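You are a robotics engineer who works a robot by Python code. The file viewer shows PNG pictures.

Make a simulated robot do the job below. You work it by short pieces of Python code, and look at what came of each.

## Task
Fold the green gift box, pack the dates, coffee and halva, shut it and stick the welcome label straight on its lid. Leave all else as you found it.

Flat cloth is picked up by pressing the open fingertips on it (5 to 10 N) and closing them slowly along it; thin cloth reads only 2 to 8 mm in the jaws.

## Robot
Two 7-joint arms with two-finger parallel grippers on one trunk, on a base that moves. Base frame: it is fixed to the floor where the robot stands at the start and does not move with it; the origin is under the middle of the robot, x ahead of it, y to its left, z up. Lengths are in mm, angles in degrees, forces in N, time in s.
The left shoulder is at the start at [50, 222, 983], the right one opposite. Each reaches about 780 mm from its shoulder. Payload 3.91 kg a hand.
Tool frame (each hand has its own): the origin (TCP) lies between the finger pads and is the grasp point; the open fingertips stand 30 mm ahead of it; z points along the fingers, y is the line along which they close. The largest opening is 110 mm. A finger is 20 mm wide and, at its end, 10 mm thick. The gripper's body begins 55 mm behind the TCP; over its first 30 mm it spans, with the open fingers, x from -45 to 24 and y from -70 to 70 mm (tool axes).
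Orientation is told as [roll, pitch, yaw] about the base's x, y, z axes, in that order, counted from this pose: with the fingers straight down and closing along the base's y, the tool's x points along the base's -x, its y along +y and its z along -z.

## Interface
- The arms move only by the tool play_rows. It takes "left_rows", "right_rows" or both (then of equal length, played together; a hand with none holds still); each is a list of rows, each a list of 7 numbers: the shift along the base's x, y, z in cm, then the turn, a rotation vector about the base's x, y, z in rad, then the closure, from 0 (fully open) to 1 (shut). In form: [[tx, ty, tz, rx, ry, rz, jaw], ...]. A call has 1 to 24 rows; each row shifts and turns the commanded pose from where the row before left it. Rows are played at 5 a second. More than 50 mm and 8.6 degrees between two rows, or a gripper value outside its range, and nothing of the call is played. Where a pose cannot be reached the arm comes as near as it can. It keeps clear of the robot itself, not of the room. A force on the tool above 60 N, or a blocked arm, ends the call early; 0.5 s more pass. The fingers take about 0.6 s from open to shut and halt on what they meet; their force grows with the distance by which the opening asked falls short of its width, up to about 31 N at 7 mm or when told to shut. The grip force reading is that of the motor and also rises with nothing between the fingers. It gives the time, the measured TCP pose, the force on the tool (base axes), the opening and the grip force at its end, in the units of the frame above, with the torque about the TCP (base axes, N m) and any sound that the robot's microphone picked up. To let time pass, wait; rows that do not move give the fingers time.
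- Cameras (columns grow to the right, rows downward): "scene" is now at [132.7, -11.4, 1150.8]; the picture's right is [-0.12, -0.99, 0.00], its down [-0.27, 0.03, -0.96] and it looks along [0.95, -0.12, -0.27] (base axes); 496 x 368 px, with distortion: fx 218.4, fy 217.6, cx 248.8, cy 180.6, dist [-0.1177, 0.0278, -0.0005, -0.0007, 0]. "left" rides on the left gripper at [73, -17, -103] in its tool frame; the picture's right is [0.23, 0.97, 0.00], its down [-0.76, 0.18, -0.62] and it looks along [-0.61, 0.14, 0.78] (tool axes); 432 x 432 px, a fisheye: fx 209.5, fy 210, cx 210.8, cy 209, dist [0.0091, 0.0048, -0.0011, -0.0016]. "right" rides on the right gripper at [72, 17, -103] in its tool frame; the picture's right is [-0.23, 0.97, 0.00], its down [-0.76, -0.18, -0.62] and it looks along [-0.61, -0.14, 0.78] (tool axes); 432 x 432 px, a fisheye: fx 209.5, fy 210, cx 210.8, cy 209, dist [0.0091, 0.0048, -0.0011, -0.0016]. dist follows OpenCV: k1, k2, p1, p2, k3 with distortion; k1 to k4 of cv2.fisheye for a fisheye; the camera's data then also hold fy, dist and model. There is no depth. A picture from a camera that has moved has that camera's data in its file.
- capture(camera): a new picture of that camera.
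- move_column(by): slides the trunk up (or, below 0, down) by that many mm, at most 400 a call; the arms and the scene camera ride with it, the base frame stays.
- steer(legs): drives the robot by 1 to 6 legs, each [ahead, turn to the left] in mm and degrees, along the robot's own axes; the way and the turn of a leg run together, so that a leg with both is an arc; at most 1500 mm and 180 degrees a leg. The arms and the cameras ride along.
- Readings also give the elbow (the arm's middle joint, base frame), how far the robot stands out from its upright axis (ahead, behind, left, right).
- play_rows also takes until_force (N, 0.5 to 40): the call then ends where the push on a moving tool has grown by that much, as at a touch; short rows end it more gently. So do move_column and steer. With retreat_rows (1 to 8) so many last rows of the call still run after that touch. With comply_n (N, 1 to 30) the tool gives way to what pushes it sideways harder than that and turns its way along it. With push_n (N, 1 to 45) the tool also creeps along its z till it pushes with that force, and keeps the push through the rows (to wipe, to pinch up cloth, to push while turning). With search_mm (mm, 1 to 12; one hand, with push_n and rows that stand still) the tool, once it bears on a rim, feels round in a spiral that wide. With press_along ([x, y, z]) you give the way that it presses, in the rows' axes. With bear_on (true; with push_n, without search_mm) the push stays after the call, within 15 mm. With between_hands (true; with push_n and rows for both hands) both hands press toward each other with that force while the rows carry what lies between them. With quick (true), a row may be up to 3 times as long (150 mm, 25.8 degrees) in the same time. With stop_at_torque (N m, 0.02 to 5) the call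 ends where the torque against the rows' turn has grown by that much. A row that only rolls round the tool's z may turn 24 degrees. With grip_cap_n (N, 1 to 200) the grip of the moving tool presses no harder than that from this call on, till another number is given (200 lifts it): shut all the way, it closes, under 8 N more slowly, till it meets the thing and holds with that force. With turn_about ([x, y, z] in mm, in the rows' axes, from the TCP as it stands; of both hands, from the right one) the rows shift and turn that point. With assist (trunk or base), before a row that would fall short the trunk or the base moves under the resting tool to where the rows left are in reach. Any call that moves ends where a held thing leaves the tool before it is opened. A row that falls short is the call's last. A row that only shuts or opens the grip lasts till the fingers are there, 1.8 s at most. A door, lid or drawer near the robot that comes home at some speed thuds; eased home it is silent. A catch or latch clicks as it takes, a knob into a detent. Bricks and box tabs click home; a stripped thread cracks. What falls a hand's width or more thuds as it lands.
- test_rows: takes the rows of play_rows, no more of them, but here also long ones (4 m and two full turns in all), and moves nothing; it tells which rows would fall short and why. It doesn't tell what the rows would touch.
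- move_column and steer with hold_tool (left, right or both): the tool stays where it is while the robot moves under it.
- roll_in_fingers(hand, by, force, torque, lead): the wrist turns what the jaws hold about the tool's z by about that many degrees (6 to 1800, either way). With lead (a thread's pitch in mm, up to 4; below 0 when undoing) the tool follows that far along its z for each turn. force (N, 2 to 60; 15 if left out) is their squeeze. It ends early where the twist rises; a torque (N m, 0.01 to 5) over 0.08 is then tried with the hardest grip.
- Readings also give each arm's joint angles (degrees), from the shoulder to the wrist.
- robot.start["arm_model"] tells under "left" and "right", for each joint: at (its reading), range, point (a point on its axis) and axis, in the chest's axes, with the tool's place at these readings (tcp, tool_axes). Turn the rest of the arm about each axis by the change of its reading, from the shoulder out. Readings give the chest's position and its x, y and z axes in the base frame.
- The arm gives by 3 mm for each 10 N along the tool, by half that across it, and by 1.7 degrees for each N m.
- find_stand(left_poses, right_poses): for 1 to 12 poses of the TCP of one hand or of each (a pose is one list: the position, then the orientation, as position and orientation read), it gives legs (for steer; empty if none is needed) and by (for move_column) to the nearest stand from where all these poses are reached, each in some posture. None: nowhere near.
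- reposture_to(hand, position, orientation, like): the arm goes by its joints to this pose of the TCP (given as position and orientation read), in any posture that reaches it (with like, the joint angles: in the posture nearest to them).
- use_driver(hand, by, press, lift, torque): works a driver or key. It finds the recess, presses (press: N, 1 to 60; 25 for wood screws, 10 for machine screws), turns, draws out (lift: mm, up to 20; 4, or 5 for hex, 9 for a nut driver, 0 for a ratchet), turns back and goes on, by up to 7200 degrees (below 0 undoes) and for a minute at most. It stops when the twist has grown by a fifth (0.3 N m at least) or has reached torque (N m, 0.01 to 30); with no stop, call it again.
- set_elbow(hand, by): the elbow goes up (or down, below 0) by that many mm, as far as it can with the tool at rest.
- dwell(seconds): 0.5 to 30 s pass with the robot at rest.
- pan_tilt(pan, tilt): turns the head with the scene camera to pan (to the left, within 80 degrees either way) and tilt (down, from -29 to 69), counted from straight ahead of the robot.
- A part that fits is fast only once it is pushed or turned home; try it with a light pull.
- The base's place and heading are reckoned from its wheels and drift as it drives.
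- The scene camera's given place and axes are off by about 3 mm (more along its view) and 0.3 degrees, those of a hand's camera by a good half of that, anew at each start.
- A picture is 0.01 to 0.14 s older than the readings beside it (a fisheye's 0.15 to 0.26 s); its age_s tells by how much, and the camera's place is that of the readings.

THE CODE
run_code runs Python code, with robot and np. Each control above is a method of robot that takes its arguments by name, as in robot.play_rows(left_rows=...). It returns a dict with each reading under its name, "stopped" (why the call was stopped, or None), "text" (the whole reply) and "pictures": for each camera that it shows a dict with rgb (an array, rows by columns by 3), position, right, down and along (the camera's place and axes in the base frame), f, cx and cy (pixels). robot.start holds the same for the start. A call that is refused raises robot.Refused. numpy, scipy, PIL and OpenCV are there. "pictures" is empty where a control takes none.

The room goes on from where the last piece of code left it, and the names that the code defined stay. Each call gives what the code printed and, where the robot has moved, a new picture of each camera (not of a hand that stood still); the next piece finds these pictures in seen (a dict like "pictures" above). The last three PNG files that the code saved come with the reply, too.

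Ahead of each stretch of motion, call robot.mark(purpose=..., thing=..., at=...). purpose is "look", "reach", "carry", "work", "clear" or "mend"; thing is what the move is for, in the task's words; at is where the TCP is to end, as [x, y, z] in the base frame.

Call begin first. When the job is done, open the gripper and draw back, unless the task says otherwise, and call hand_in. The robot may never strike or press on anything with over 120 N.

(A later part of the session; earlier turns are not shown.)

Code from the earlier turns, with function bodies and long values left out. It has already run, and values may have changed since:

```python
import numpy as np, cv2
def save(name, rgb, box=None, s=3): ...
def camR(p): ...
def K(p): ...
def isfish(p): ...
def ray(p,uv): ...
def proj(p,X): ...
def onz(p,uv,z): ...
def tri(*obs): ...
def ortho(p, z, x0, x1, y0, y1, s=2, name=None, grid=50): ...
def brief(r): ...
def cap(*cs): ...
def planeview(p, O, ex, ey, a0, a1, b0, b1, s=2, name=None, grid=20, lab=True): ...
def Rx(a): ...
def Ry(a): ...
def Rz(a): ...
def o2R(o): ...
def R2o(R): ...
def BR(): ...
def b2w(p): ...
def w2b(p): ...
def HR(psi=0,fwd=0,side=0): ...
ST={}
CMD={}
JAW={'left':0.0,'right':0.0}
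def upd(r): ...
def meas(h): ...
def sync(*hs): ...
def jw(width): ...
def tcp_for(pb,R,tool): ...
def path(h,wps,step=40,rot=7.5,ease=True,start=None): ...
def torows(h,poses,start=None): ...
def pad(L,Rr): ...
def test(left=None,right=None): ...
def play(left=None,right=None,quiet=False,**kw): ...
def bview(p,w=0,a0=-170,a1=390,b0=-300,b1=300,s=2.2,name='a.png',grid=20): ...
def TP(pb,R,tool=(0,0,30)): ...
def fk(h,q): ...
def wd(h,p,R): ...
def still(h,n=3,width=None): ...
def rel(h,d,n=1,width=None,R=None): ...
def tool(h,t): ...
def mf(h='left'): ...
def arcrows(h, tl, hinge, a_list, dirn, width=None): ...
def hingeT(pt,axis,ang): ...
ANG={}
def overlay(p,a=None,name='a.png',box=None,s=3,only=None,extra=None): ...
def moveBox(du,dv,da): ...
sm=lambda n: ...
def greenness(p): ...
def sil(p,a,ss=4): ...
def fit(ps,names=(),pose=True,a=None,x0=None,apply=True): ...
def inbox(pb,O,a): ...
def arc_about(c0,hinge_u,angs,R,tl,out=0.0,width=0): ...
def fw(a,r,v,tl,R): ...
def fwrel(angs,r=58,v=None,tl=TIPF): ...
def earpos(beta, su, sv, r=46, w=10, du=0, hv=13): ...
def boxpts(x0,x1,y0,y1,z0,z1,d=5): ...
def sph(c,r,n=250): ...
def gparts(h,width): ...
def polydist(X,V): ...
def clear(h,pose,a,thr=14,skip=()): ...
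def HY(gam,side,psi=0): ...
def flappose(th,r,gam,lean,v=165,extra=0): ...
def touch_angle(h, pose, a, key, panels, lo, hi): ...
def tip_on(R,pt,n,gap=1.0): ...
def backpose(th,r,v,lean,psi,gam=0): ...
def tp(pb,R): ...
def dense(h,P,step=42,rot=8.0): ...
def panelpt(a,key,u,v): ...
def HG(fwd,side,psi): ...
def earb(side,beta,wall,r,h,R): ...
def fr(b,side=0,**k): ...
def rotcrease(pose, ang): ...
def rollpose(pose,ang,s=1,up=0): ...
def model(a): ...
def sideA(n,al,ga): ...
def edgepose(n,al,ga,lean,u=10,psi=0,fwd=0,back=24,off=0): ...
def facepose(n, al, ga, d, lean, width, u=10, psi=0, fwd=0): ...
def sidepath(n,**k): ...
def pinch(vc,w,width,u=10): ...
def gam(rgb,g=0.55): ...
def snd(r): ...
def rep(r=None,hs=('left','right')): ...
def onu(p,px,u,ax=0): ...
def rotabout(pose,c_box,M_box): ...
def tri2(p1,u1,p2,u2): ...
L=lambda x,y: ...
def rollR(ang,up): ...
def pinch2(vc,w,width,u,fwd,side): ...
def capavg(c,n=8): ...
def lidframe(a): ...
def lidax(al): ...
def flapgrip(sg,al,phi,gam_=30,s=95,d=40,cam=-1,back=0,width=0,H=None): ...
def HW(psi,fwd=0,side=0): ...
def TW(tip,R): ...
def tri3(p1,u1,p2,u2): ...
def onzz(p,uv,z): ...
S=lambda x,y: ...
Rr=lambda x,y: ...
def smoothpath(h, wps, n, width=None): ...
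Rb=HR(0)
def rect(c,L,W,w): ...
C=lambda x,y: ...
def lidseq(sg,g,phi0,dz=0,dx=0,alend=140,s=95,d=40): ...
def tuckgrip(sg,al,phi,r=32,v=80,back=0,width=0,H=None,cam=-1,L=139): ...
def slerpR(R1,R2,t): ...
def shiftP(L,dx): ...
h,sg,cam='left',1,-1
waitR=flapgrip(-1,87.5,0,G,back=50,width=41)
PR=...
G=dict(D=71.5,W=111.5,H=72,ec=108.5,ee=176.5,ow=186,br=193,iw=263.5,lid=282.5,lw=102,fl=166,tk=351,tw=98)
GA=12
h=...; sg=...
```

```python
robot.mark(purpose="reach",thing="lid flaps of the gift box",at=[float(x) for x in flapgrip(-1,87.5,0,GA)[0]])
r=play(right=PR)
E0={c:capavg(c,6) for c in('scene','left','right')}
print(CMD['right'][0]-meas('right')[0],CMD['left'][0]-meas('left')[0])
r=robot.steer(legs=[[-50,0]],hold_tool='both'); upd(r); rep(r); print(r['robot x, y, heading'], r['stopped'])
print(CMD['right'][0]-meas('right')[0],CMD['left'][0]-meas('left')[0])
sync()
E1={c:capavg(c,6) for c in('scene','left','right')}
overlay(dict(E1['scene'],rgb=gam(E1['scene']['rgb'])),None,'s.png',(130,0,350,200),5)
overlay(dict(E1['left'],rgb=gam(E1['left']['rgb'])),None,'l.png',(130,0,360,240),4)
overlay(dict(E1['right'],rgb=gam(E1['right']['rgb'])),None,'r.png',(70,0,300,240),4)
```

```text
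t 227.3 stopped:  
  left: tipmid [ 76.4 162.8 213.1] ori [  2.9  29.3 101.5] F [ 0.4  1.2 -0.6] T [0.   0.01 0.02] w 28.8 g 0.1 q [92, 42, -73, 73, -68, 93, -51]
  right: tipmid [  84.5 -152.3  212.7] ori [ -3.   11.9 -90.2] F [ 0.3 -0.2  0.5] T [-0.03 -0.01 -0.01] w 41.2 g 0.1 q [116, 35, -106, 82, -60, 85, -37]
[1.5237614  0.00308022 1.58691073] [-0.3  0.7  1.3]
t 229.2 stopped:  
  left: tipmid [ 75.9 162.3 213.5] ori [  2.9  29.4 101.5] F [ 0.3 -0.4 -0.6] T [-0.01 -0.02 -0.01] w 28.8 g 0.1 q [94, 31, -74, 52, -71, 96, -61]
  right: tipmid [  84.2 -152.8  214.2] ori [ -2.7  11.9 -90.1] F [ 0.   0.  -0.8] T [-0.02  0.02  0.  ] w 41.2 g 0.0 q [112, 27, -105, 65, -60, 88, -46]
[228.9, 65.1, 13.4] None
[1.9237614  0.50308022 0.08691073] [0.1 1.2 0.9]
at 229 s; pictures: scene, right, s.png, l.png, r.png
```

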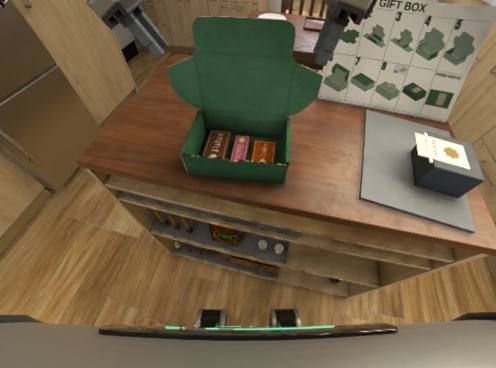

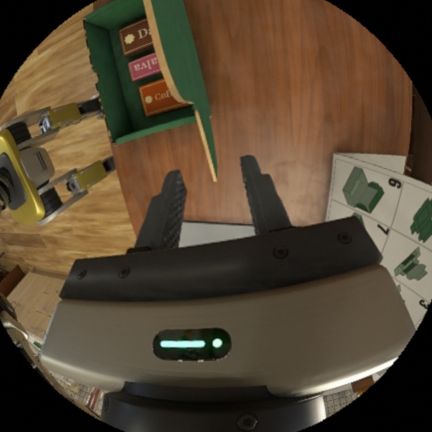

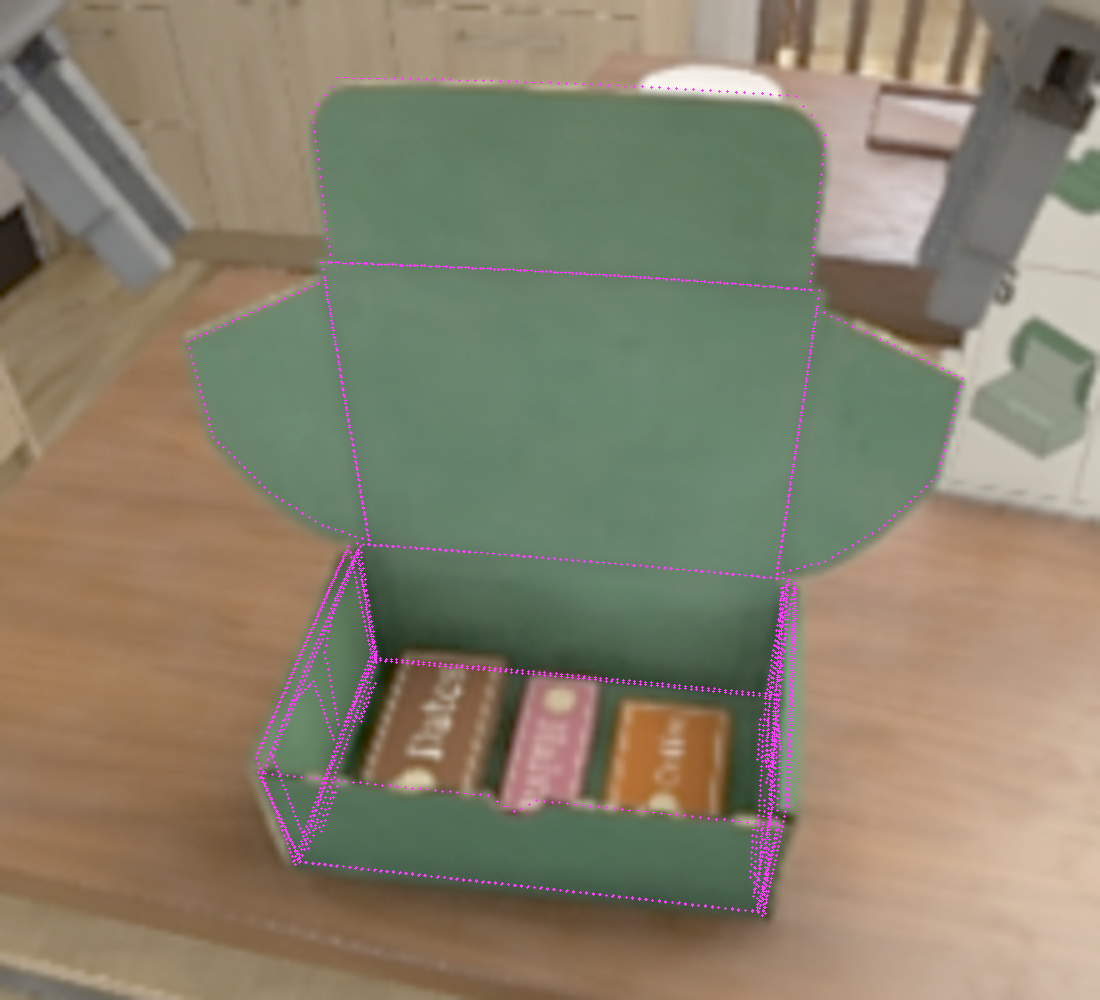

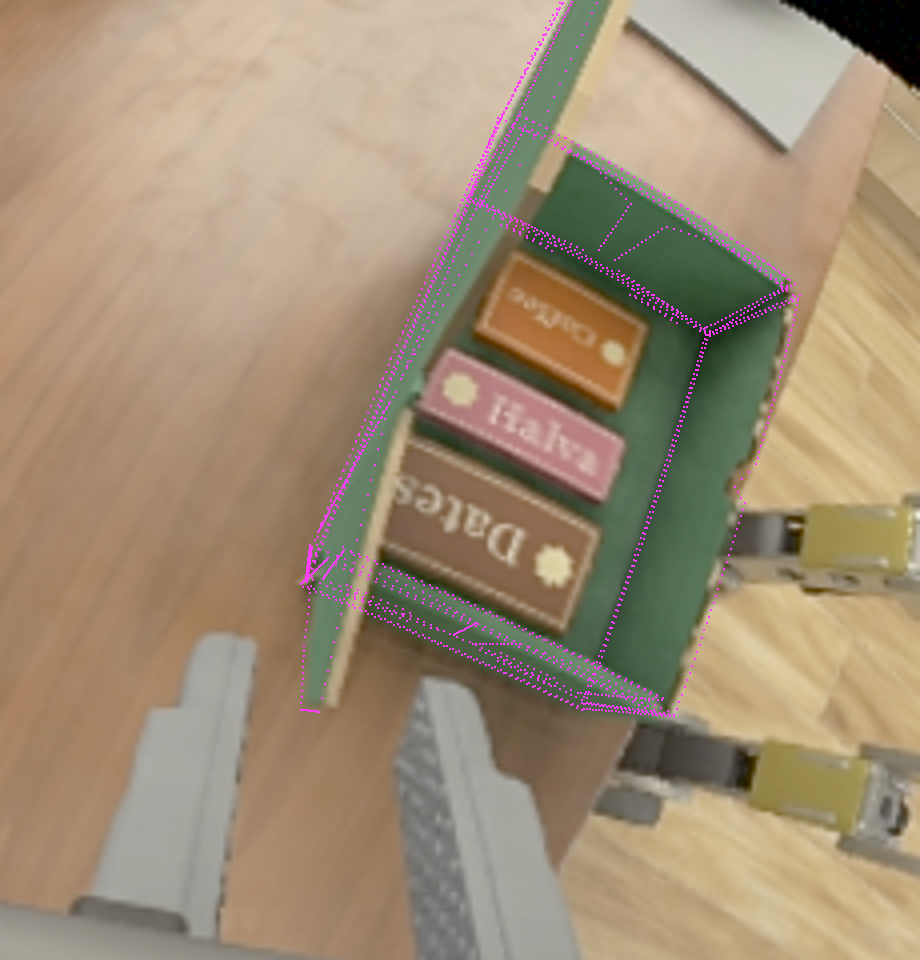

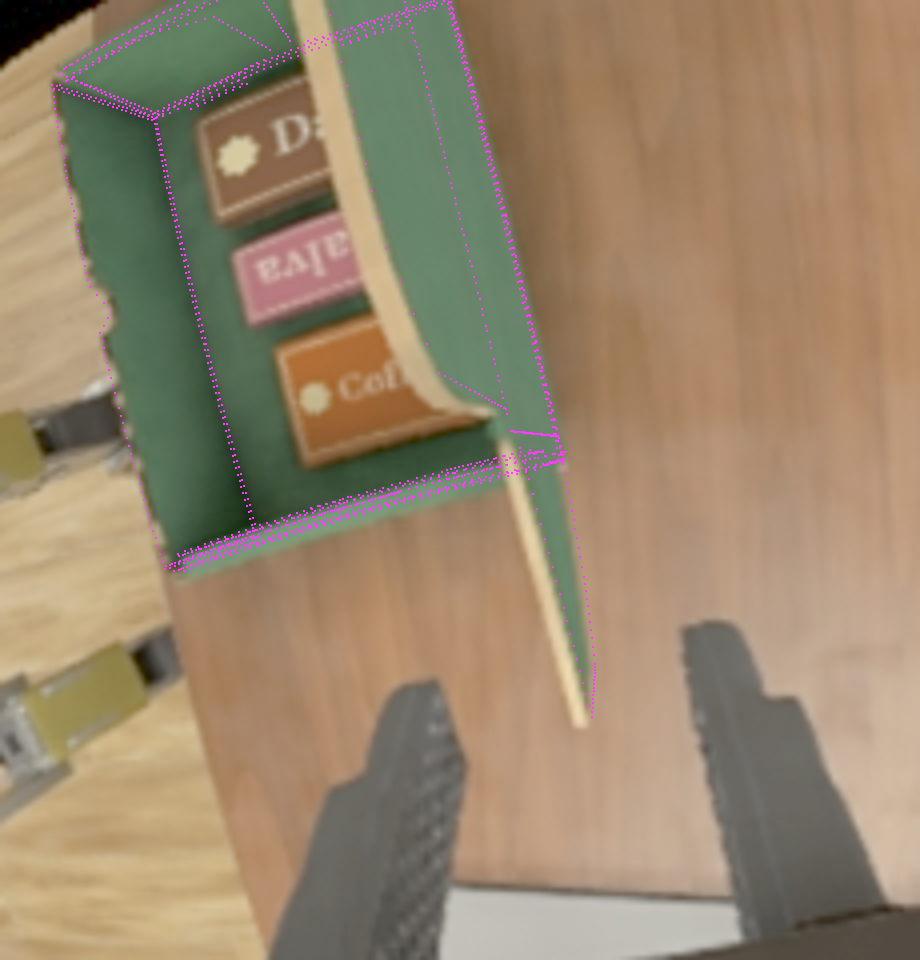

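```python
Lp=lambda x,y:(130+(x+.5)/4-.5,(y+.5)/4-.5); Rp=lambda x,y:(70+(x+.5)/4-.5,(y+.5)/4-.5); Sp=lambda x,y:(130+(x+.5)/5-.5,(y+.5)/5-.5)
for k,p,px,sp,w in(('L crease',E1['left'],Lp(408,410),Sp(322,280),202),('L outer',E1['left'],Lp(330,706),Sp(186,336),179),('R crease',E1['right'],Rp(503,440),Sp(820,311),202),('R outer',E1['right'],Rp(581,726),Sp(963,379),179)):
    q,e=tri3(E1['scene'],sp,p,px); print(k,np.round(onu(p,px,w,2),1),np.round(w2b(q),1),round(e,1))
print('R wall front outer top',np.round(onu(E1['right'],Rp(182,582),73.5,2),1),'L wall',np.round(onu(E1['left'],Lp(655,716),73.5,2),1))
for c in E1: b=fit([E1[c]],['lid'],pose=True,apply=False)
# where the fingers appear versus where they should
for h,px in(('left',[Lp(250,637),Lp(428,680)]),('right',[Rp(432,682),Rp(688,625)])):
    p=E1[h]; P_,R_=meas(h); wv=ST[h+'_width']/2
    print(h,[np.round(proj(p,(P_+R_@np.array([10,s*wv,30]))[None])[0],1).tolist() for s in(-1,1)],np.round(px,1).tolist())
```

```text
L crease [ 80.6 101.4 202. ] [ 80.8 102.  203.5] 0.6
L outer [ 69.5 162.6 179. ] [ 70.1 162.7 182.8] 0.9
R crease [  82.2 -103.1  202. ] [  82.2 -103.1  202.4] 0.3
R outer [  80.9 -167.8  179. ] [  81.1 -167.3  180.4] 1.4
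R wall front outer top [ -70.5 -115.6   73.5] L wall [-68.2 112.6  73.5]
fit [-3.95 -1.1   0.18] {'lid': np.float64(4.2)} BOX [685.1 199.5 883. ] 5.98
fit [-0.88  0.77 -0.08] {'lid': np.float64(4.6)} BOX [687.9 201.6 883. ] 5.72
fit [ 0.66 -2.58 -0.73] {'lid': np.float64(4.4)} BOX [689.8 198.5 883. ] 5.07
left [[194.6, 157.2], [234.8, 165.7]] [[192.1, 158.9], [236.6, 169.6]]
right [[180.0, 171.6], [237.1, 159.6]] [[177.6, 170.1], [241.6, 155.9]]
at 229 s; pictures: none, as the robot has not moved
```

```python
moveBox(0,-0.7,0.4); HINGE=np.array([79.0,0,70.5]); AL0=88.9
def fg(sg,al,phi,back=0,width=0): 
    p,R,j=flapgrip(sg,al,phi,GA,back=back,width=width); return (p+BR()@np.array([0,sg*0.4,0]),R,j)
wl=110*(1-JAW['left']); wr=110*(1-JAW['right'])
robot.mark(purpose="reach",thing="lid flaps of the gift box",at=[float(x) for x in fg(-1,AL0,1)[0]])
a=fg(1,AL0,10,30); b=fg(1,AL0,10)
PL=path('left',[(a[0],a[1],None,3),(b[0],b[1],None,3)],rot=8)
a=fg(-1,AL0,1,30); b=fg(-1,AL0,1)
PR=path('right',[(a[0],a[1],None,3),(b[0],b[1],None,3)],rot=8)
print(len(PL),len(PR))
r=play(left=PL+[PL[-1]],right=PR+[PR[-1]])
pl=capavg('left',3); pr=capavg('right',3)
save('l.png',gam(pl['rgb']),(130,40,330,260),3.5); save('r.png',gam(pr['rgb']),(110,40,310,260),3.5)
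```

```text
6 6
t 231.4 stopped:  
  left: tipmid [ 74.8 142.  165.2] ori [  1.2  11.9 100.2] F [1.  0.4 1. ] T [ 0.02  0.01 -0.01] w 28.8 g 0.0 q [95, 26, -82, 58, -81, 95, -53]
  right: tipmid [  79.  -141.4  166.5] ori [ -1.   12.1 -91.2] F [0.3 0.5 0.3] T [ 0.01 -0.    0.03] w 41.2 g 0.1 q [109, 29, -106, 72, -64, 80, -41]
at 231 s; pictures: scene, right, left, l.png, r.png
```

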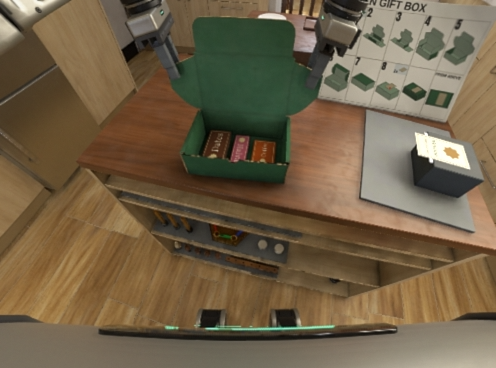

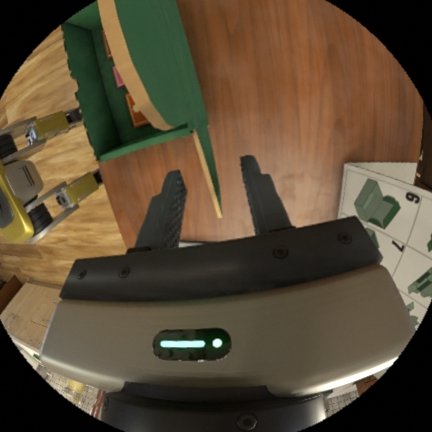

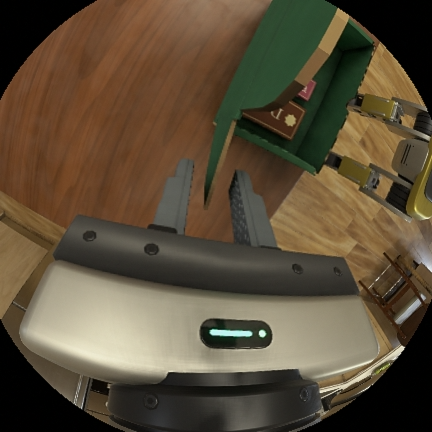

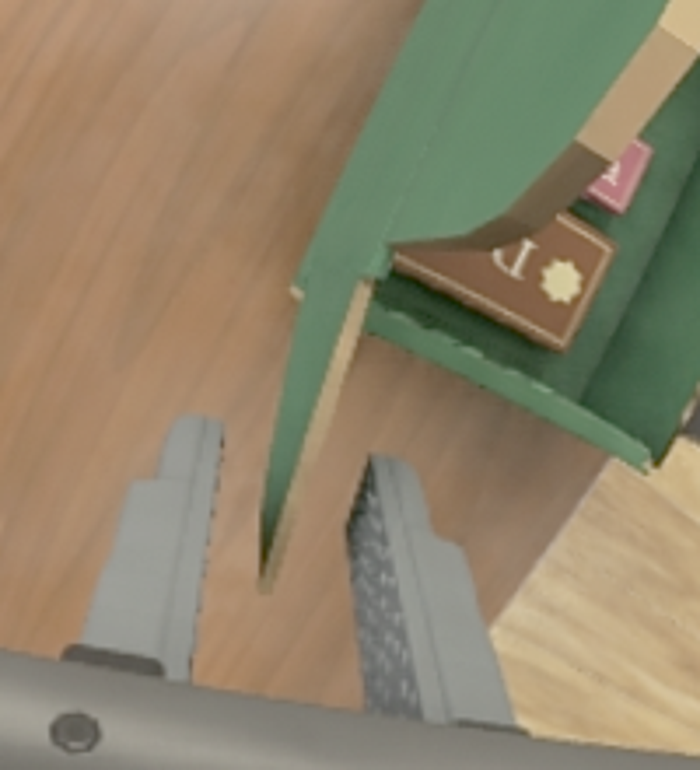

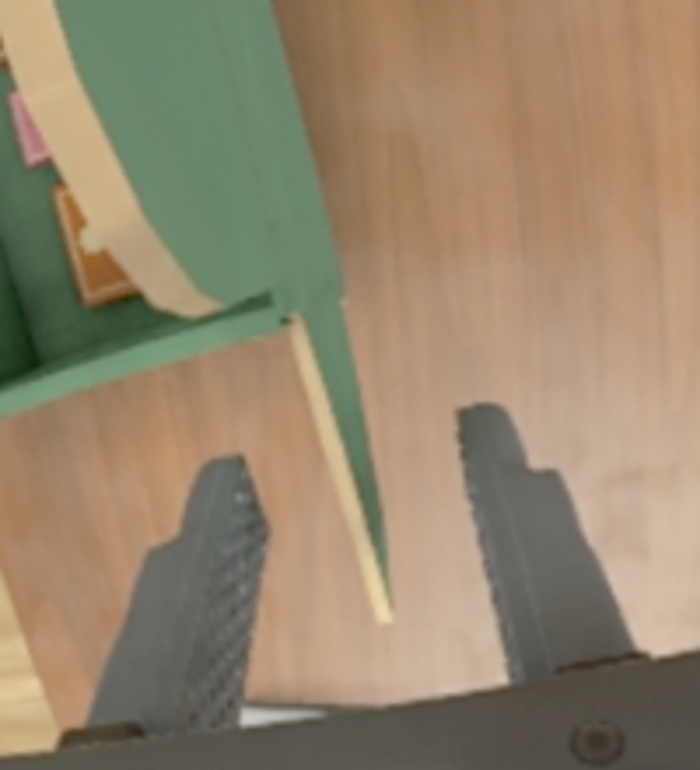

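```python
r=play(left=[fg(1,AL0,10)]*2,right=[fg(-1,AL0,1)]*2,grip_cap_n=15)
robot.mark(purpose="work",thing="lid flaps of the gift box",at=[float(x) for x in fg(-1,80,95)[0]])
ts=np.linspace(0,1,9)[1:]
PL=[fg(1,AL0-9*min(1,1.6*t),10+48*t) for t in ts]; PR=[fg(-1,AL0-9*min(1,1.6*t),1+57*t) for t in ts]
r=play(left=PL,right=PR)
ANG.update(back=83,lid=-3,flapL=58,flapR=58)
ps=capavg('scene',3); pl=capavg('left',3); pr=capavg('right',3)
overlay(dict(ps,rgb=gam(ps['rgb'])),None,'s.png',(130,0,350,200),5)
save('l.png',gam(pl['rgb']),(130,0,350,240),4); save('r.png',gam(pr['rgb']),(90,0,310,240),4)
```

```text
t 233.6 stopped:  {'left_mean force': [-0.01, 0.0, 0.05], 'right_mean force': [-0.07, -0.16, -0.06]}
  left: tipmid [ 74.5 141.7 165.2] ori [  1.3  11.9 100.3] F [ 0.4  0.8 -0.9] T [-0.03  0.02  0.  ] w 2.2 g 16.5 q [95, 26, -82, 58, -81, 95, -53]
  right: tipmid [  78.7 -141.5  166.7] ori [ -1.2  12.1 -91.4] F [-1.3  0.2  0.8] T [0.01 0.05 0.02] w 2.4 g 14.1 q [109, 29, -106, 72, -64, 80, -42]
t 235.7 stopped:  
  left: tipmid [ 62.2 125.1 170.1] ori [  5.    3.5 148.6] F [-0.5 -0.   1. ] T [-0.1  -0.06 -0.08] w 2.2 g 16.4 q [98, 24, -85, 62, -82, 97, 1]
  right: tipmid [  62.2 -123.1  169.9] ori [  -5.4    3.4 -148.8] F [ 0.8 -1.6 -0.2] T [ 0.06 -0.04  0.07] w 2.4 g 13.9 q [116, 23, -115, 75, -59, 78, 20]
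at 236 s; pictures: scene, right, left, s.png, l.png, r.png
```

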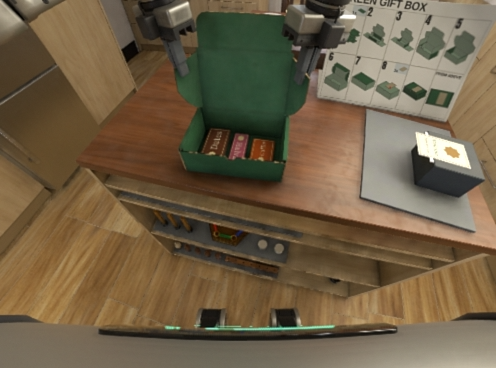

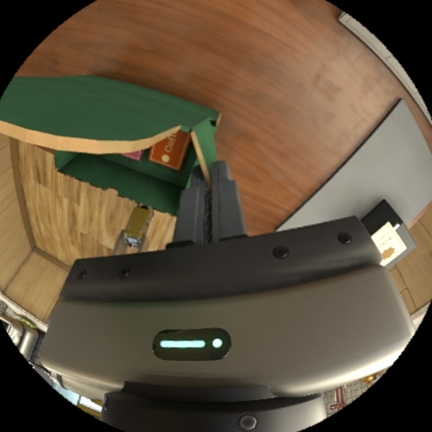

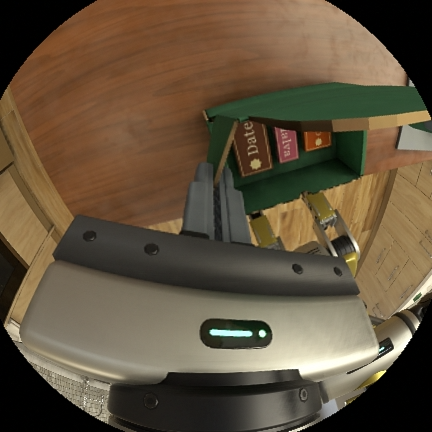

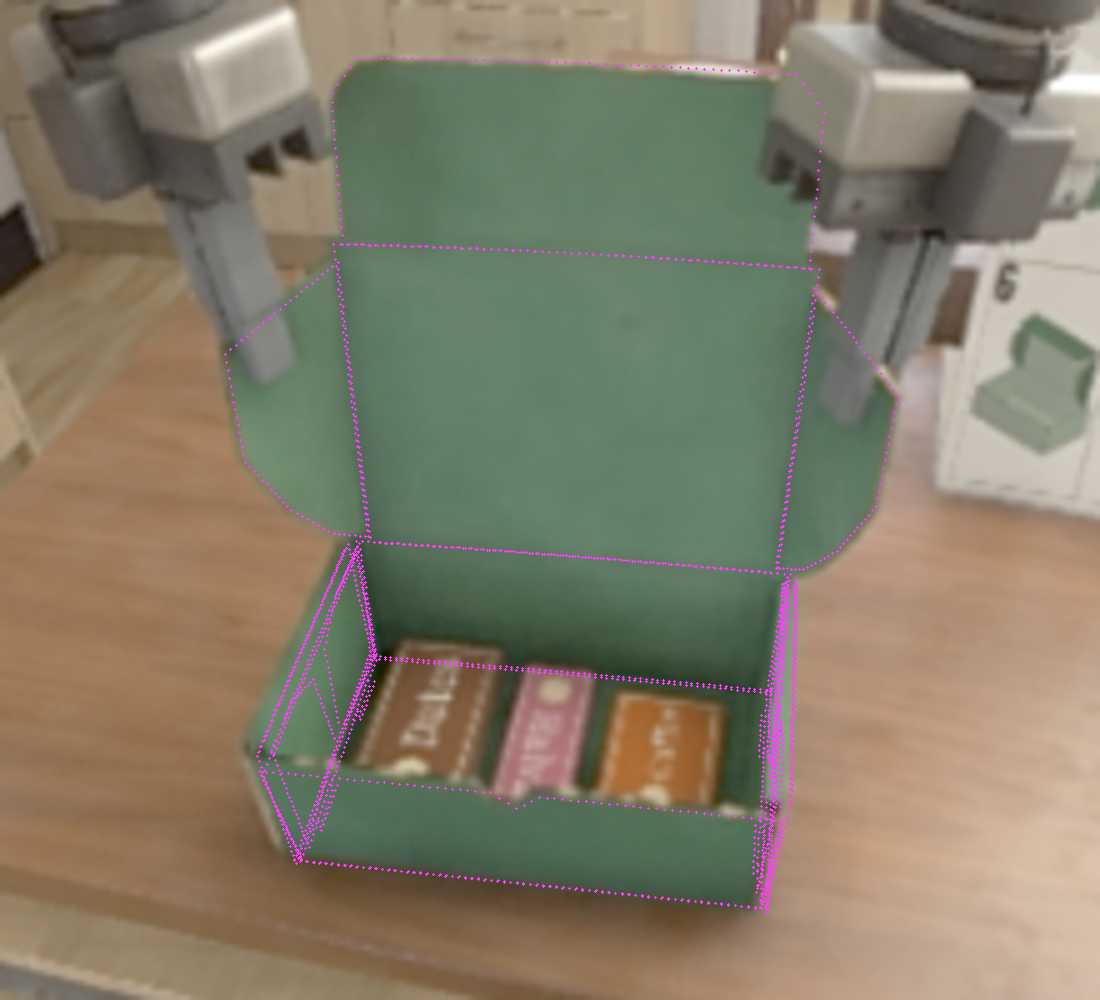

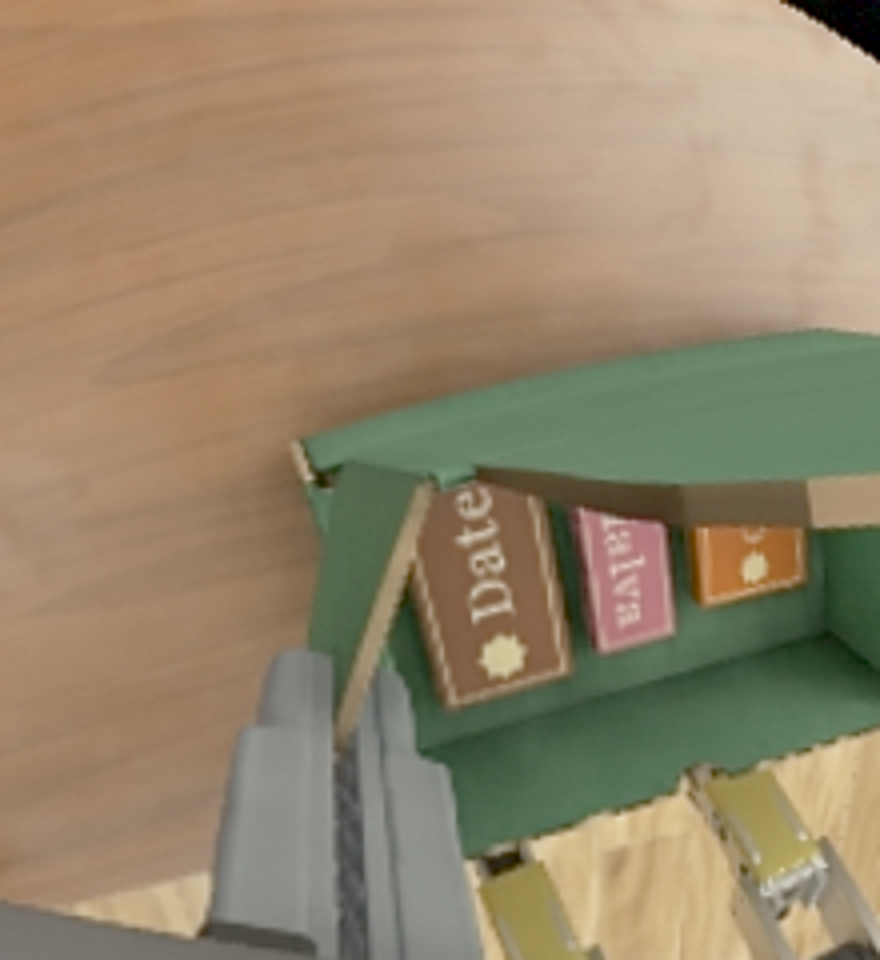

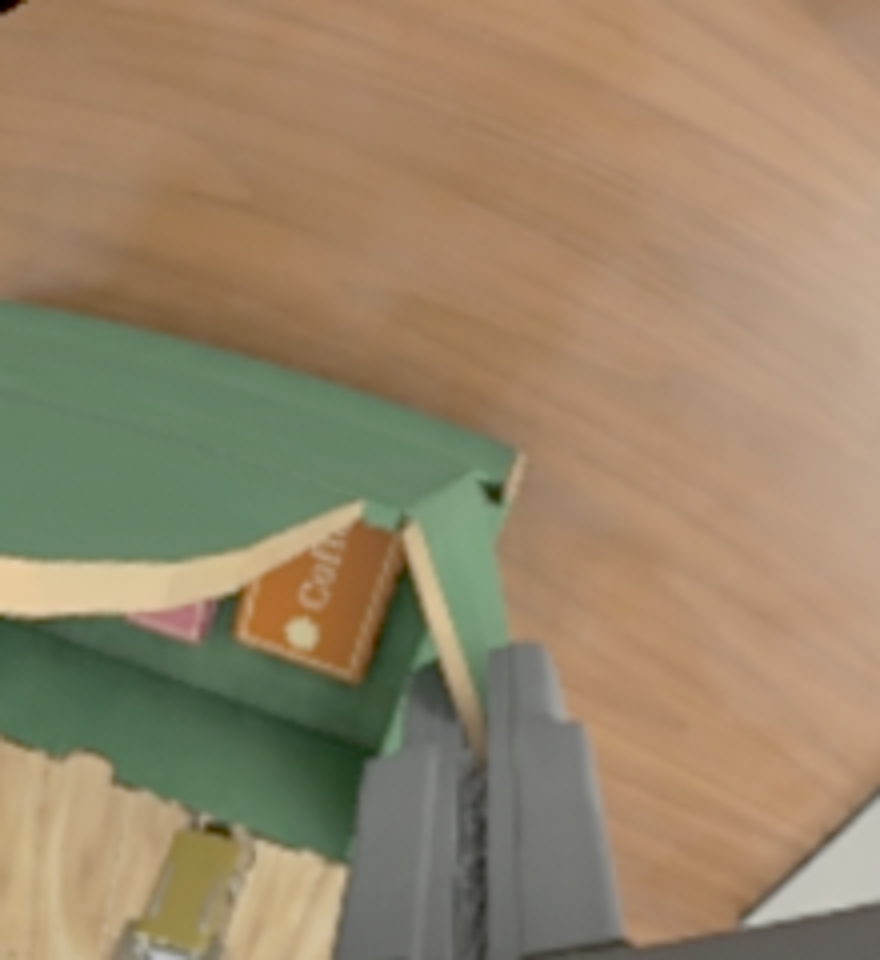

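```python
steps=[(80,66),(80,74),(80.5,82),(82,89),(86,95),(92,97),(99,97)]
r=play(left=[fg(1,a,p) for a,p in steps],right=[fg(-1,a,p) for a,p in steps])
ANG.update(back=84,lid=15,flapL=97,flapR=97)
ps=capavg('scene',3); pl=capavg('left',3); pr=capavg('right',3)
overlay(dict(ps,rgb=gam(ps['rgb'])),None,'s.png',(130,0,350,200),5)
save('l.png',gam(pl['rgb']),(130,0,350,240),4); save('r.png',gam(pr['rgb']),(90,0,310,240),4)
```

```text
t 237.6 stopped:  
  left: tipmid [ 25.   98.4 159.9] ori [   0.8   21.2 -172.6] F [-0.7 -1.3 -1.1] T [ 0.03 -0.16 -0.06] w 2.2 g 16.7 q [100, 35, -91, 100, -100, 83, 66]
  right: tipmid [ 24.6 -97.  157.9] ori [ -1.6  21.1 172.7] F [ 0.7 -0.1  4.6] T [-0.02  0.23  0.07] w 2.4 g 13.7 q [131, 16, -128, 101, -75, 59, 88]
at 238 s; pictures: scene, right, left, s.png, l.png, r.png
```

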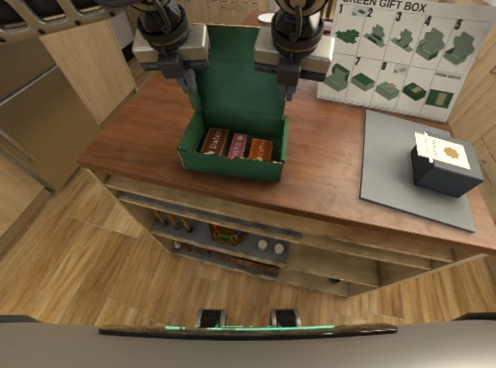

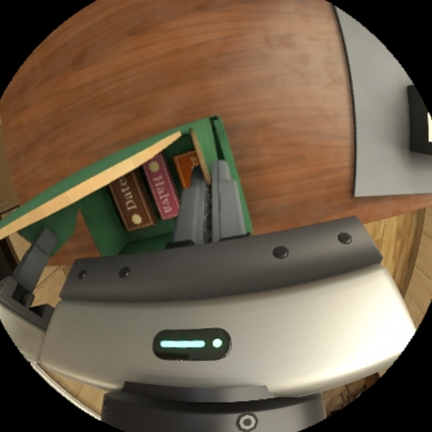

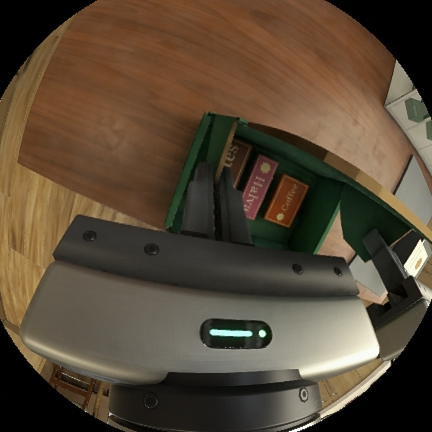

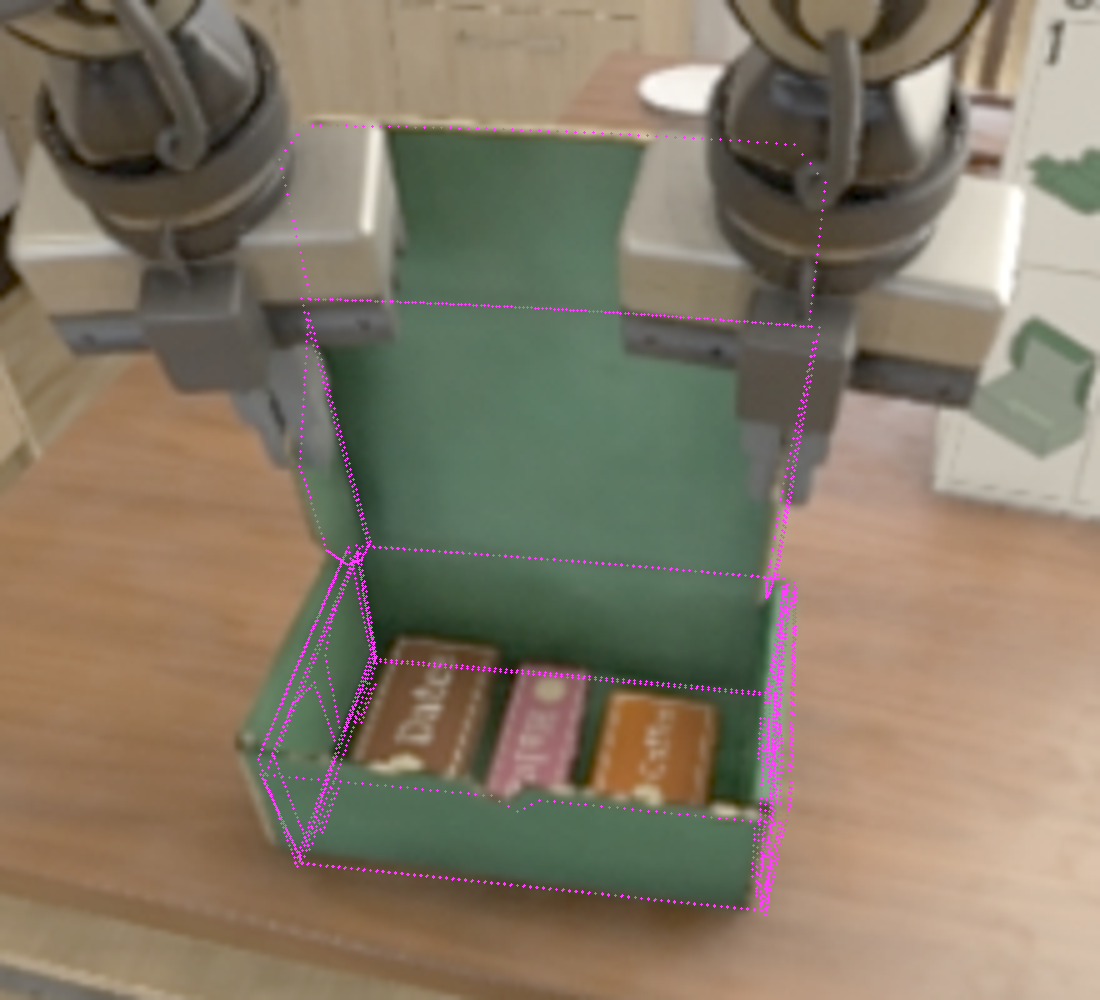

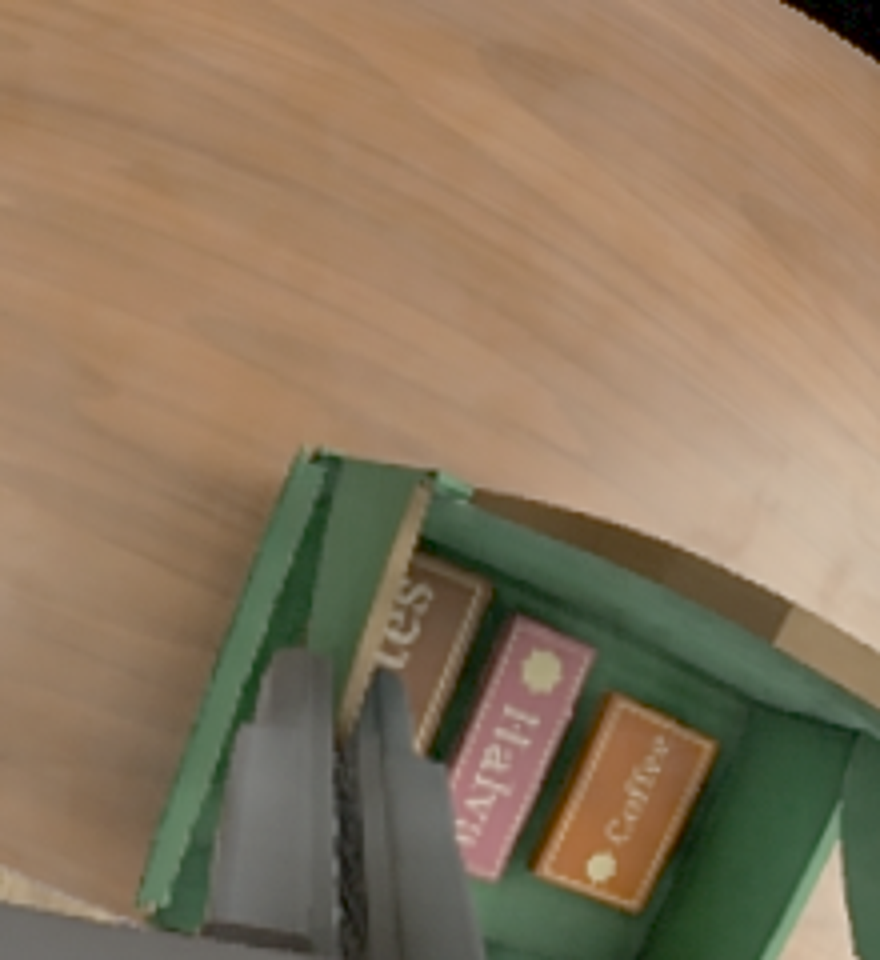

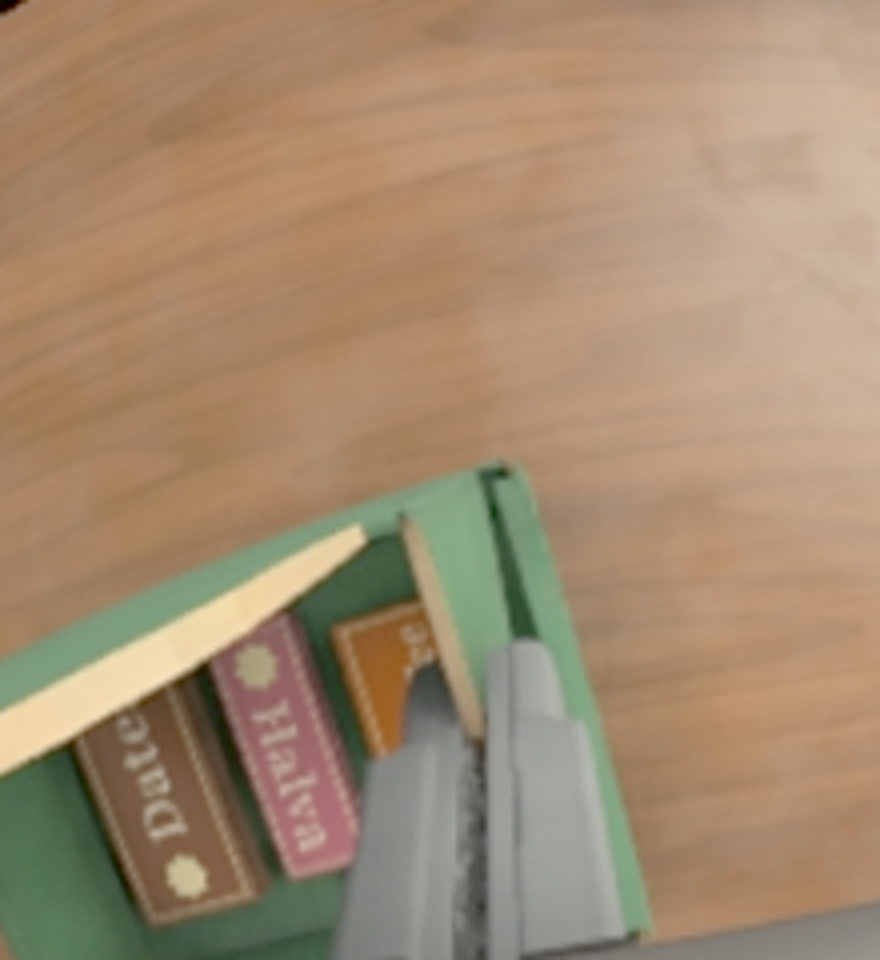

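```python
robot.mark(purpose="work",thing="lid of the gift box",at=[float(x) for x in fg(-1,135,93)[0]])
steps=[(105,97),(112,96.5),(119,96),(125,95),(131,94),(135,93)]
def fg2(sg,a,p):
    q=fg(sg,a,p); return (q[0]+np.array([0,0,-1.0 if sg>0 else 0.7]),q[1],q[2])
r=play(left=[fg2(1,a,p) for a,p in steps+steps[-1:]],right=[fg2(-1,a,p) for a,p in steps+steps[-1:]])
ANG.update(back=88,lid=47,flapL=93,flapR=93)
F1={c:capavg(c,6) for c in('scene','left','right')}
overlay(dict(F1['scene'],rgb=gam(F1['scene']['rgb'])),None,'s.png',(130,0,350,200),5)
overlay(dict(F1['left'],rgb=gam(F1['left']['rgb'])),None,'l.png',(100,40,432,280),3.5)
overlay(dict(F1['right'],rgb=gam(F1['right']['rgb'])),None,'r.png',(0,40,332,280),3.5)
```

```text
t 239.3 stopped:  
  left: tipmid [-17.5 100.8 110. ] ori [   4.1   57.2 -174.6] F [ 0.9 -1.  -1.3] T [ 0.02 -0.22 -0.05] w 2.2 g 16.6 q [87, 47, -105, 134, -161, 78, 97]
  right: tipmid [-17.2 -98.4 111.6] ori [ -4.1  57.3 174.3] F [ 2.3 -0.3  4.7] T [-0.14 -0.11 -0.04] w 2.2 g 13.1 q [119, 7, -131, 129, -135, 84, 144]
at 239 s; pictures: scene, right, left, s.png, l.png, r.png
```

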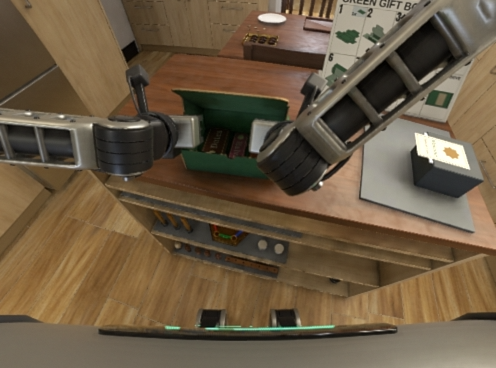

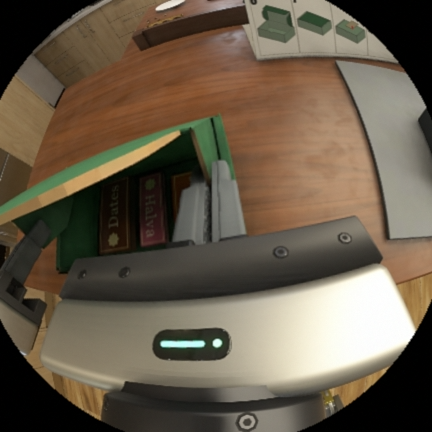

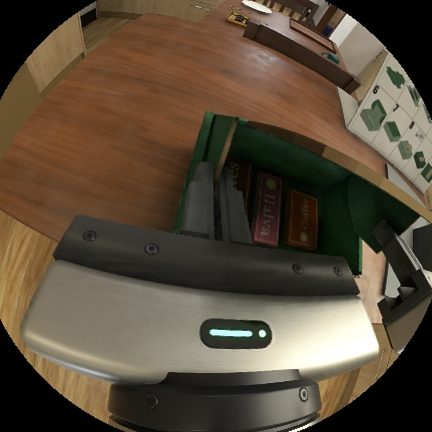

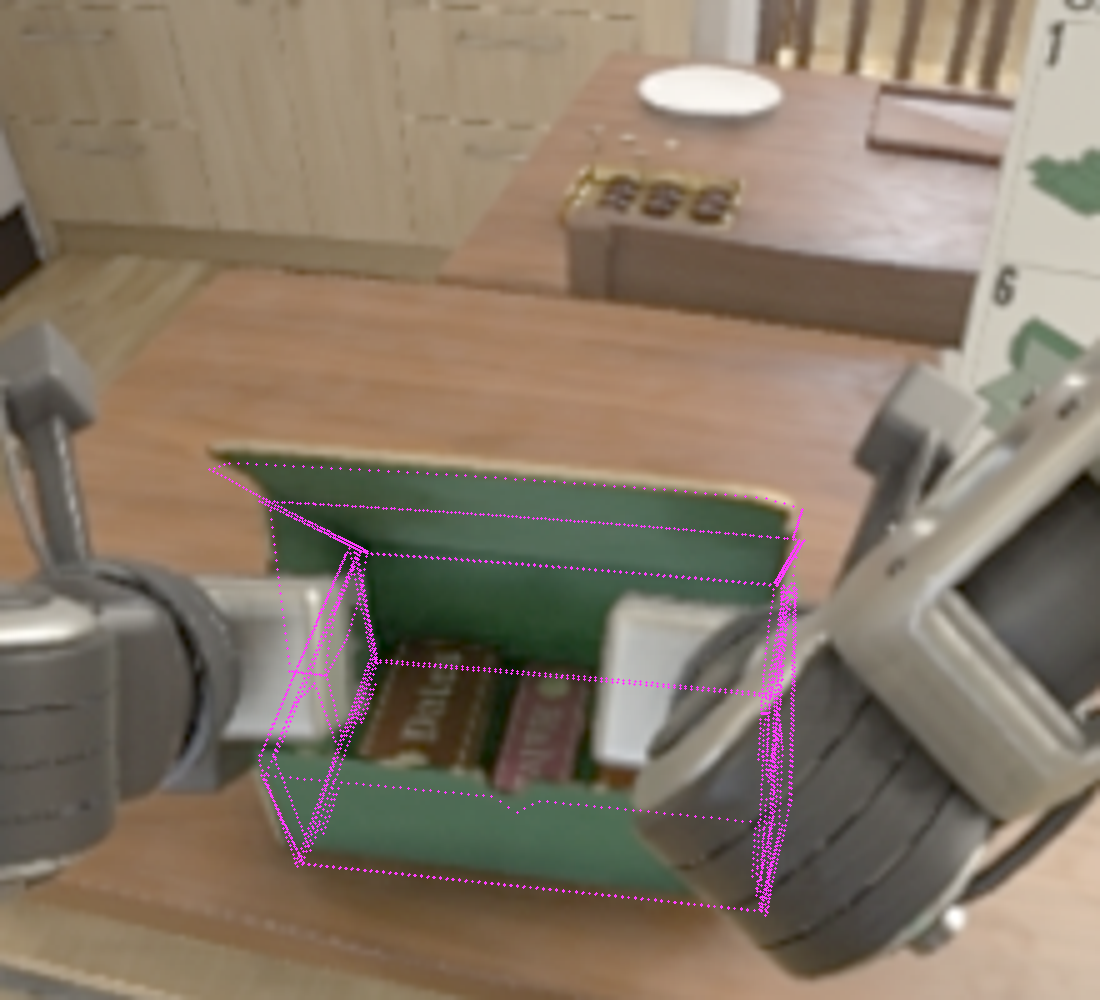

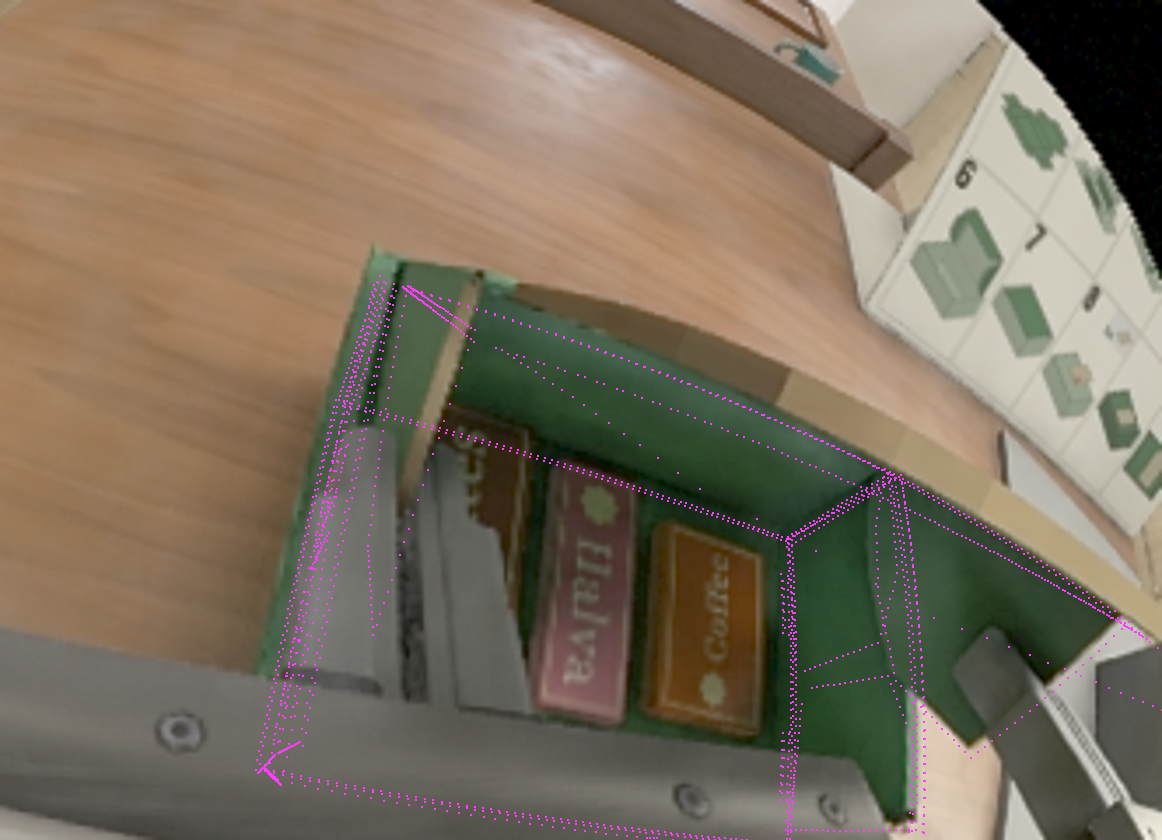

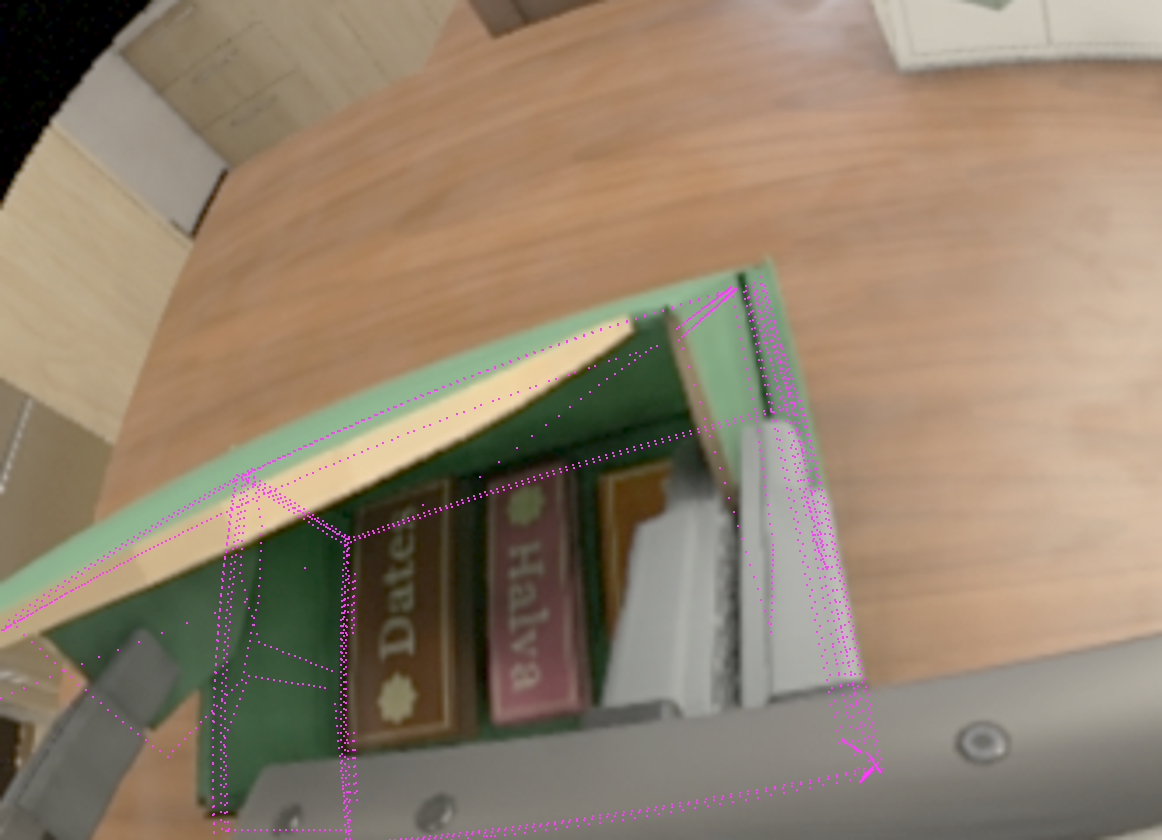

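```python
Lp=lambda x,y:(100+(x+.5)/3.5-.5,40+(y+.5)/3.5-.5); Rp=lambda x,y:((x+.5)/3.5-.5,40+(y+.5)/3.5-.5)
print('R wall front top inner',np.round(onu(F1['left'],Lp(907,812),74,2),1),'L wall front top',np.round(onu(F1['right'],Rp(203,803),74,2),1))
print('L back top',np.round(onu(F1['left'],Lp(375,247),73,2),1),'R back top',np.round(onu(F1['right'],Rp(770,260),73,2),1))
for k,p,px in(('L crease end',F1['left'],Lp(514,290)),('R crease end',F1['right'],Rp(632,322))): print(k,np.round(onu(p,px,98 if k[0]=='L' else -98,1),1))
q,e=tri3(F1['left'],Lp(985,490),F1['right'],Rp(390,440)); 
Hw=b2w(HINGE)
for c in F1: b=fit([F1[c]],['back','lid','front'],pose=True,x0=[7,2,0,2,-2,0],apply=False)
```

```text
R wall front top inner [-62.7 -99.3  74. ] L wall front top [-58.8 115.9  74. ]
L back top [ 84.9 113.9  73. ] R back top [  79.  -115.1   73. ]
L crease end [-16.1  98.  171.4]
R crease end [-26.2 -98.  176. ]
fit [ 7.65  3.48 -2.21] {'back': np.float64(89.8), 'lid': np.float64(45.8), 'front': np.float64(82.4)} BOX [696.2 204.6 883. ] 3.99
fit [11.23  5.5  -2.59] {'back': np.float64(90.5), 'lid': np.float64(45.6), 'front': np.float64(88.2)} BOX [699.5 207.  883. ] 3.61
fit [14.14 -0.18 -2.08] {'back': np.float64(90.0), 'lid': np.float64(45.2), 'front': np.float64(84.2)} BOX [703.  201.6 883. ] 4.12
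at 239 s; pictures: none, as the robot has not moved
```

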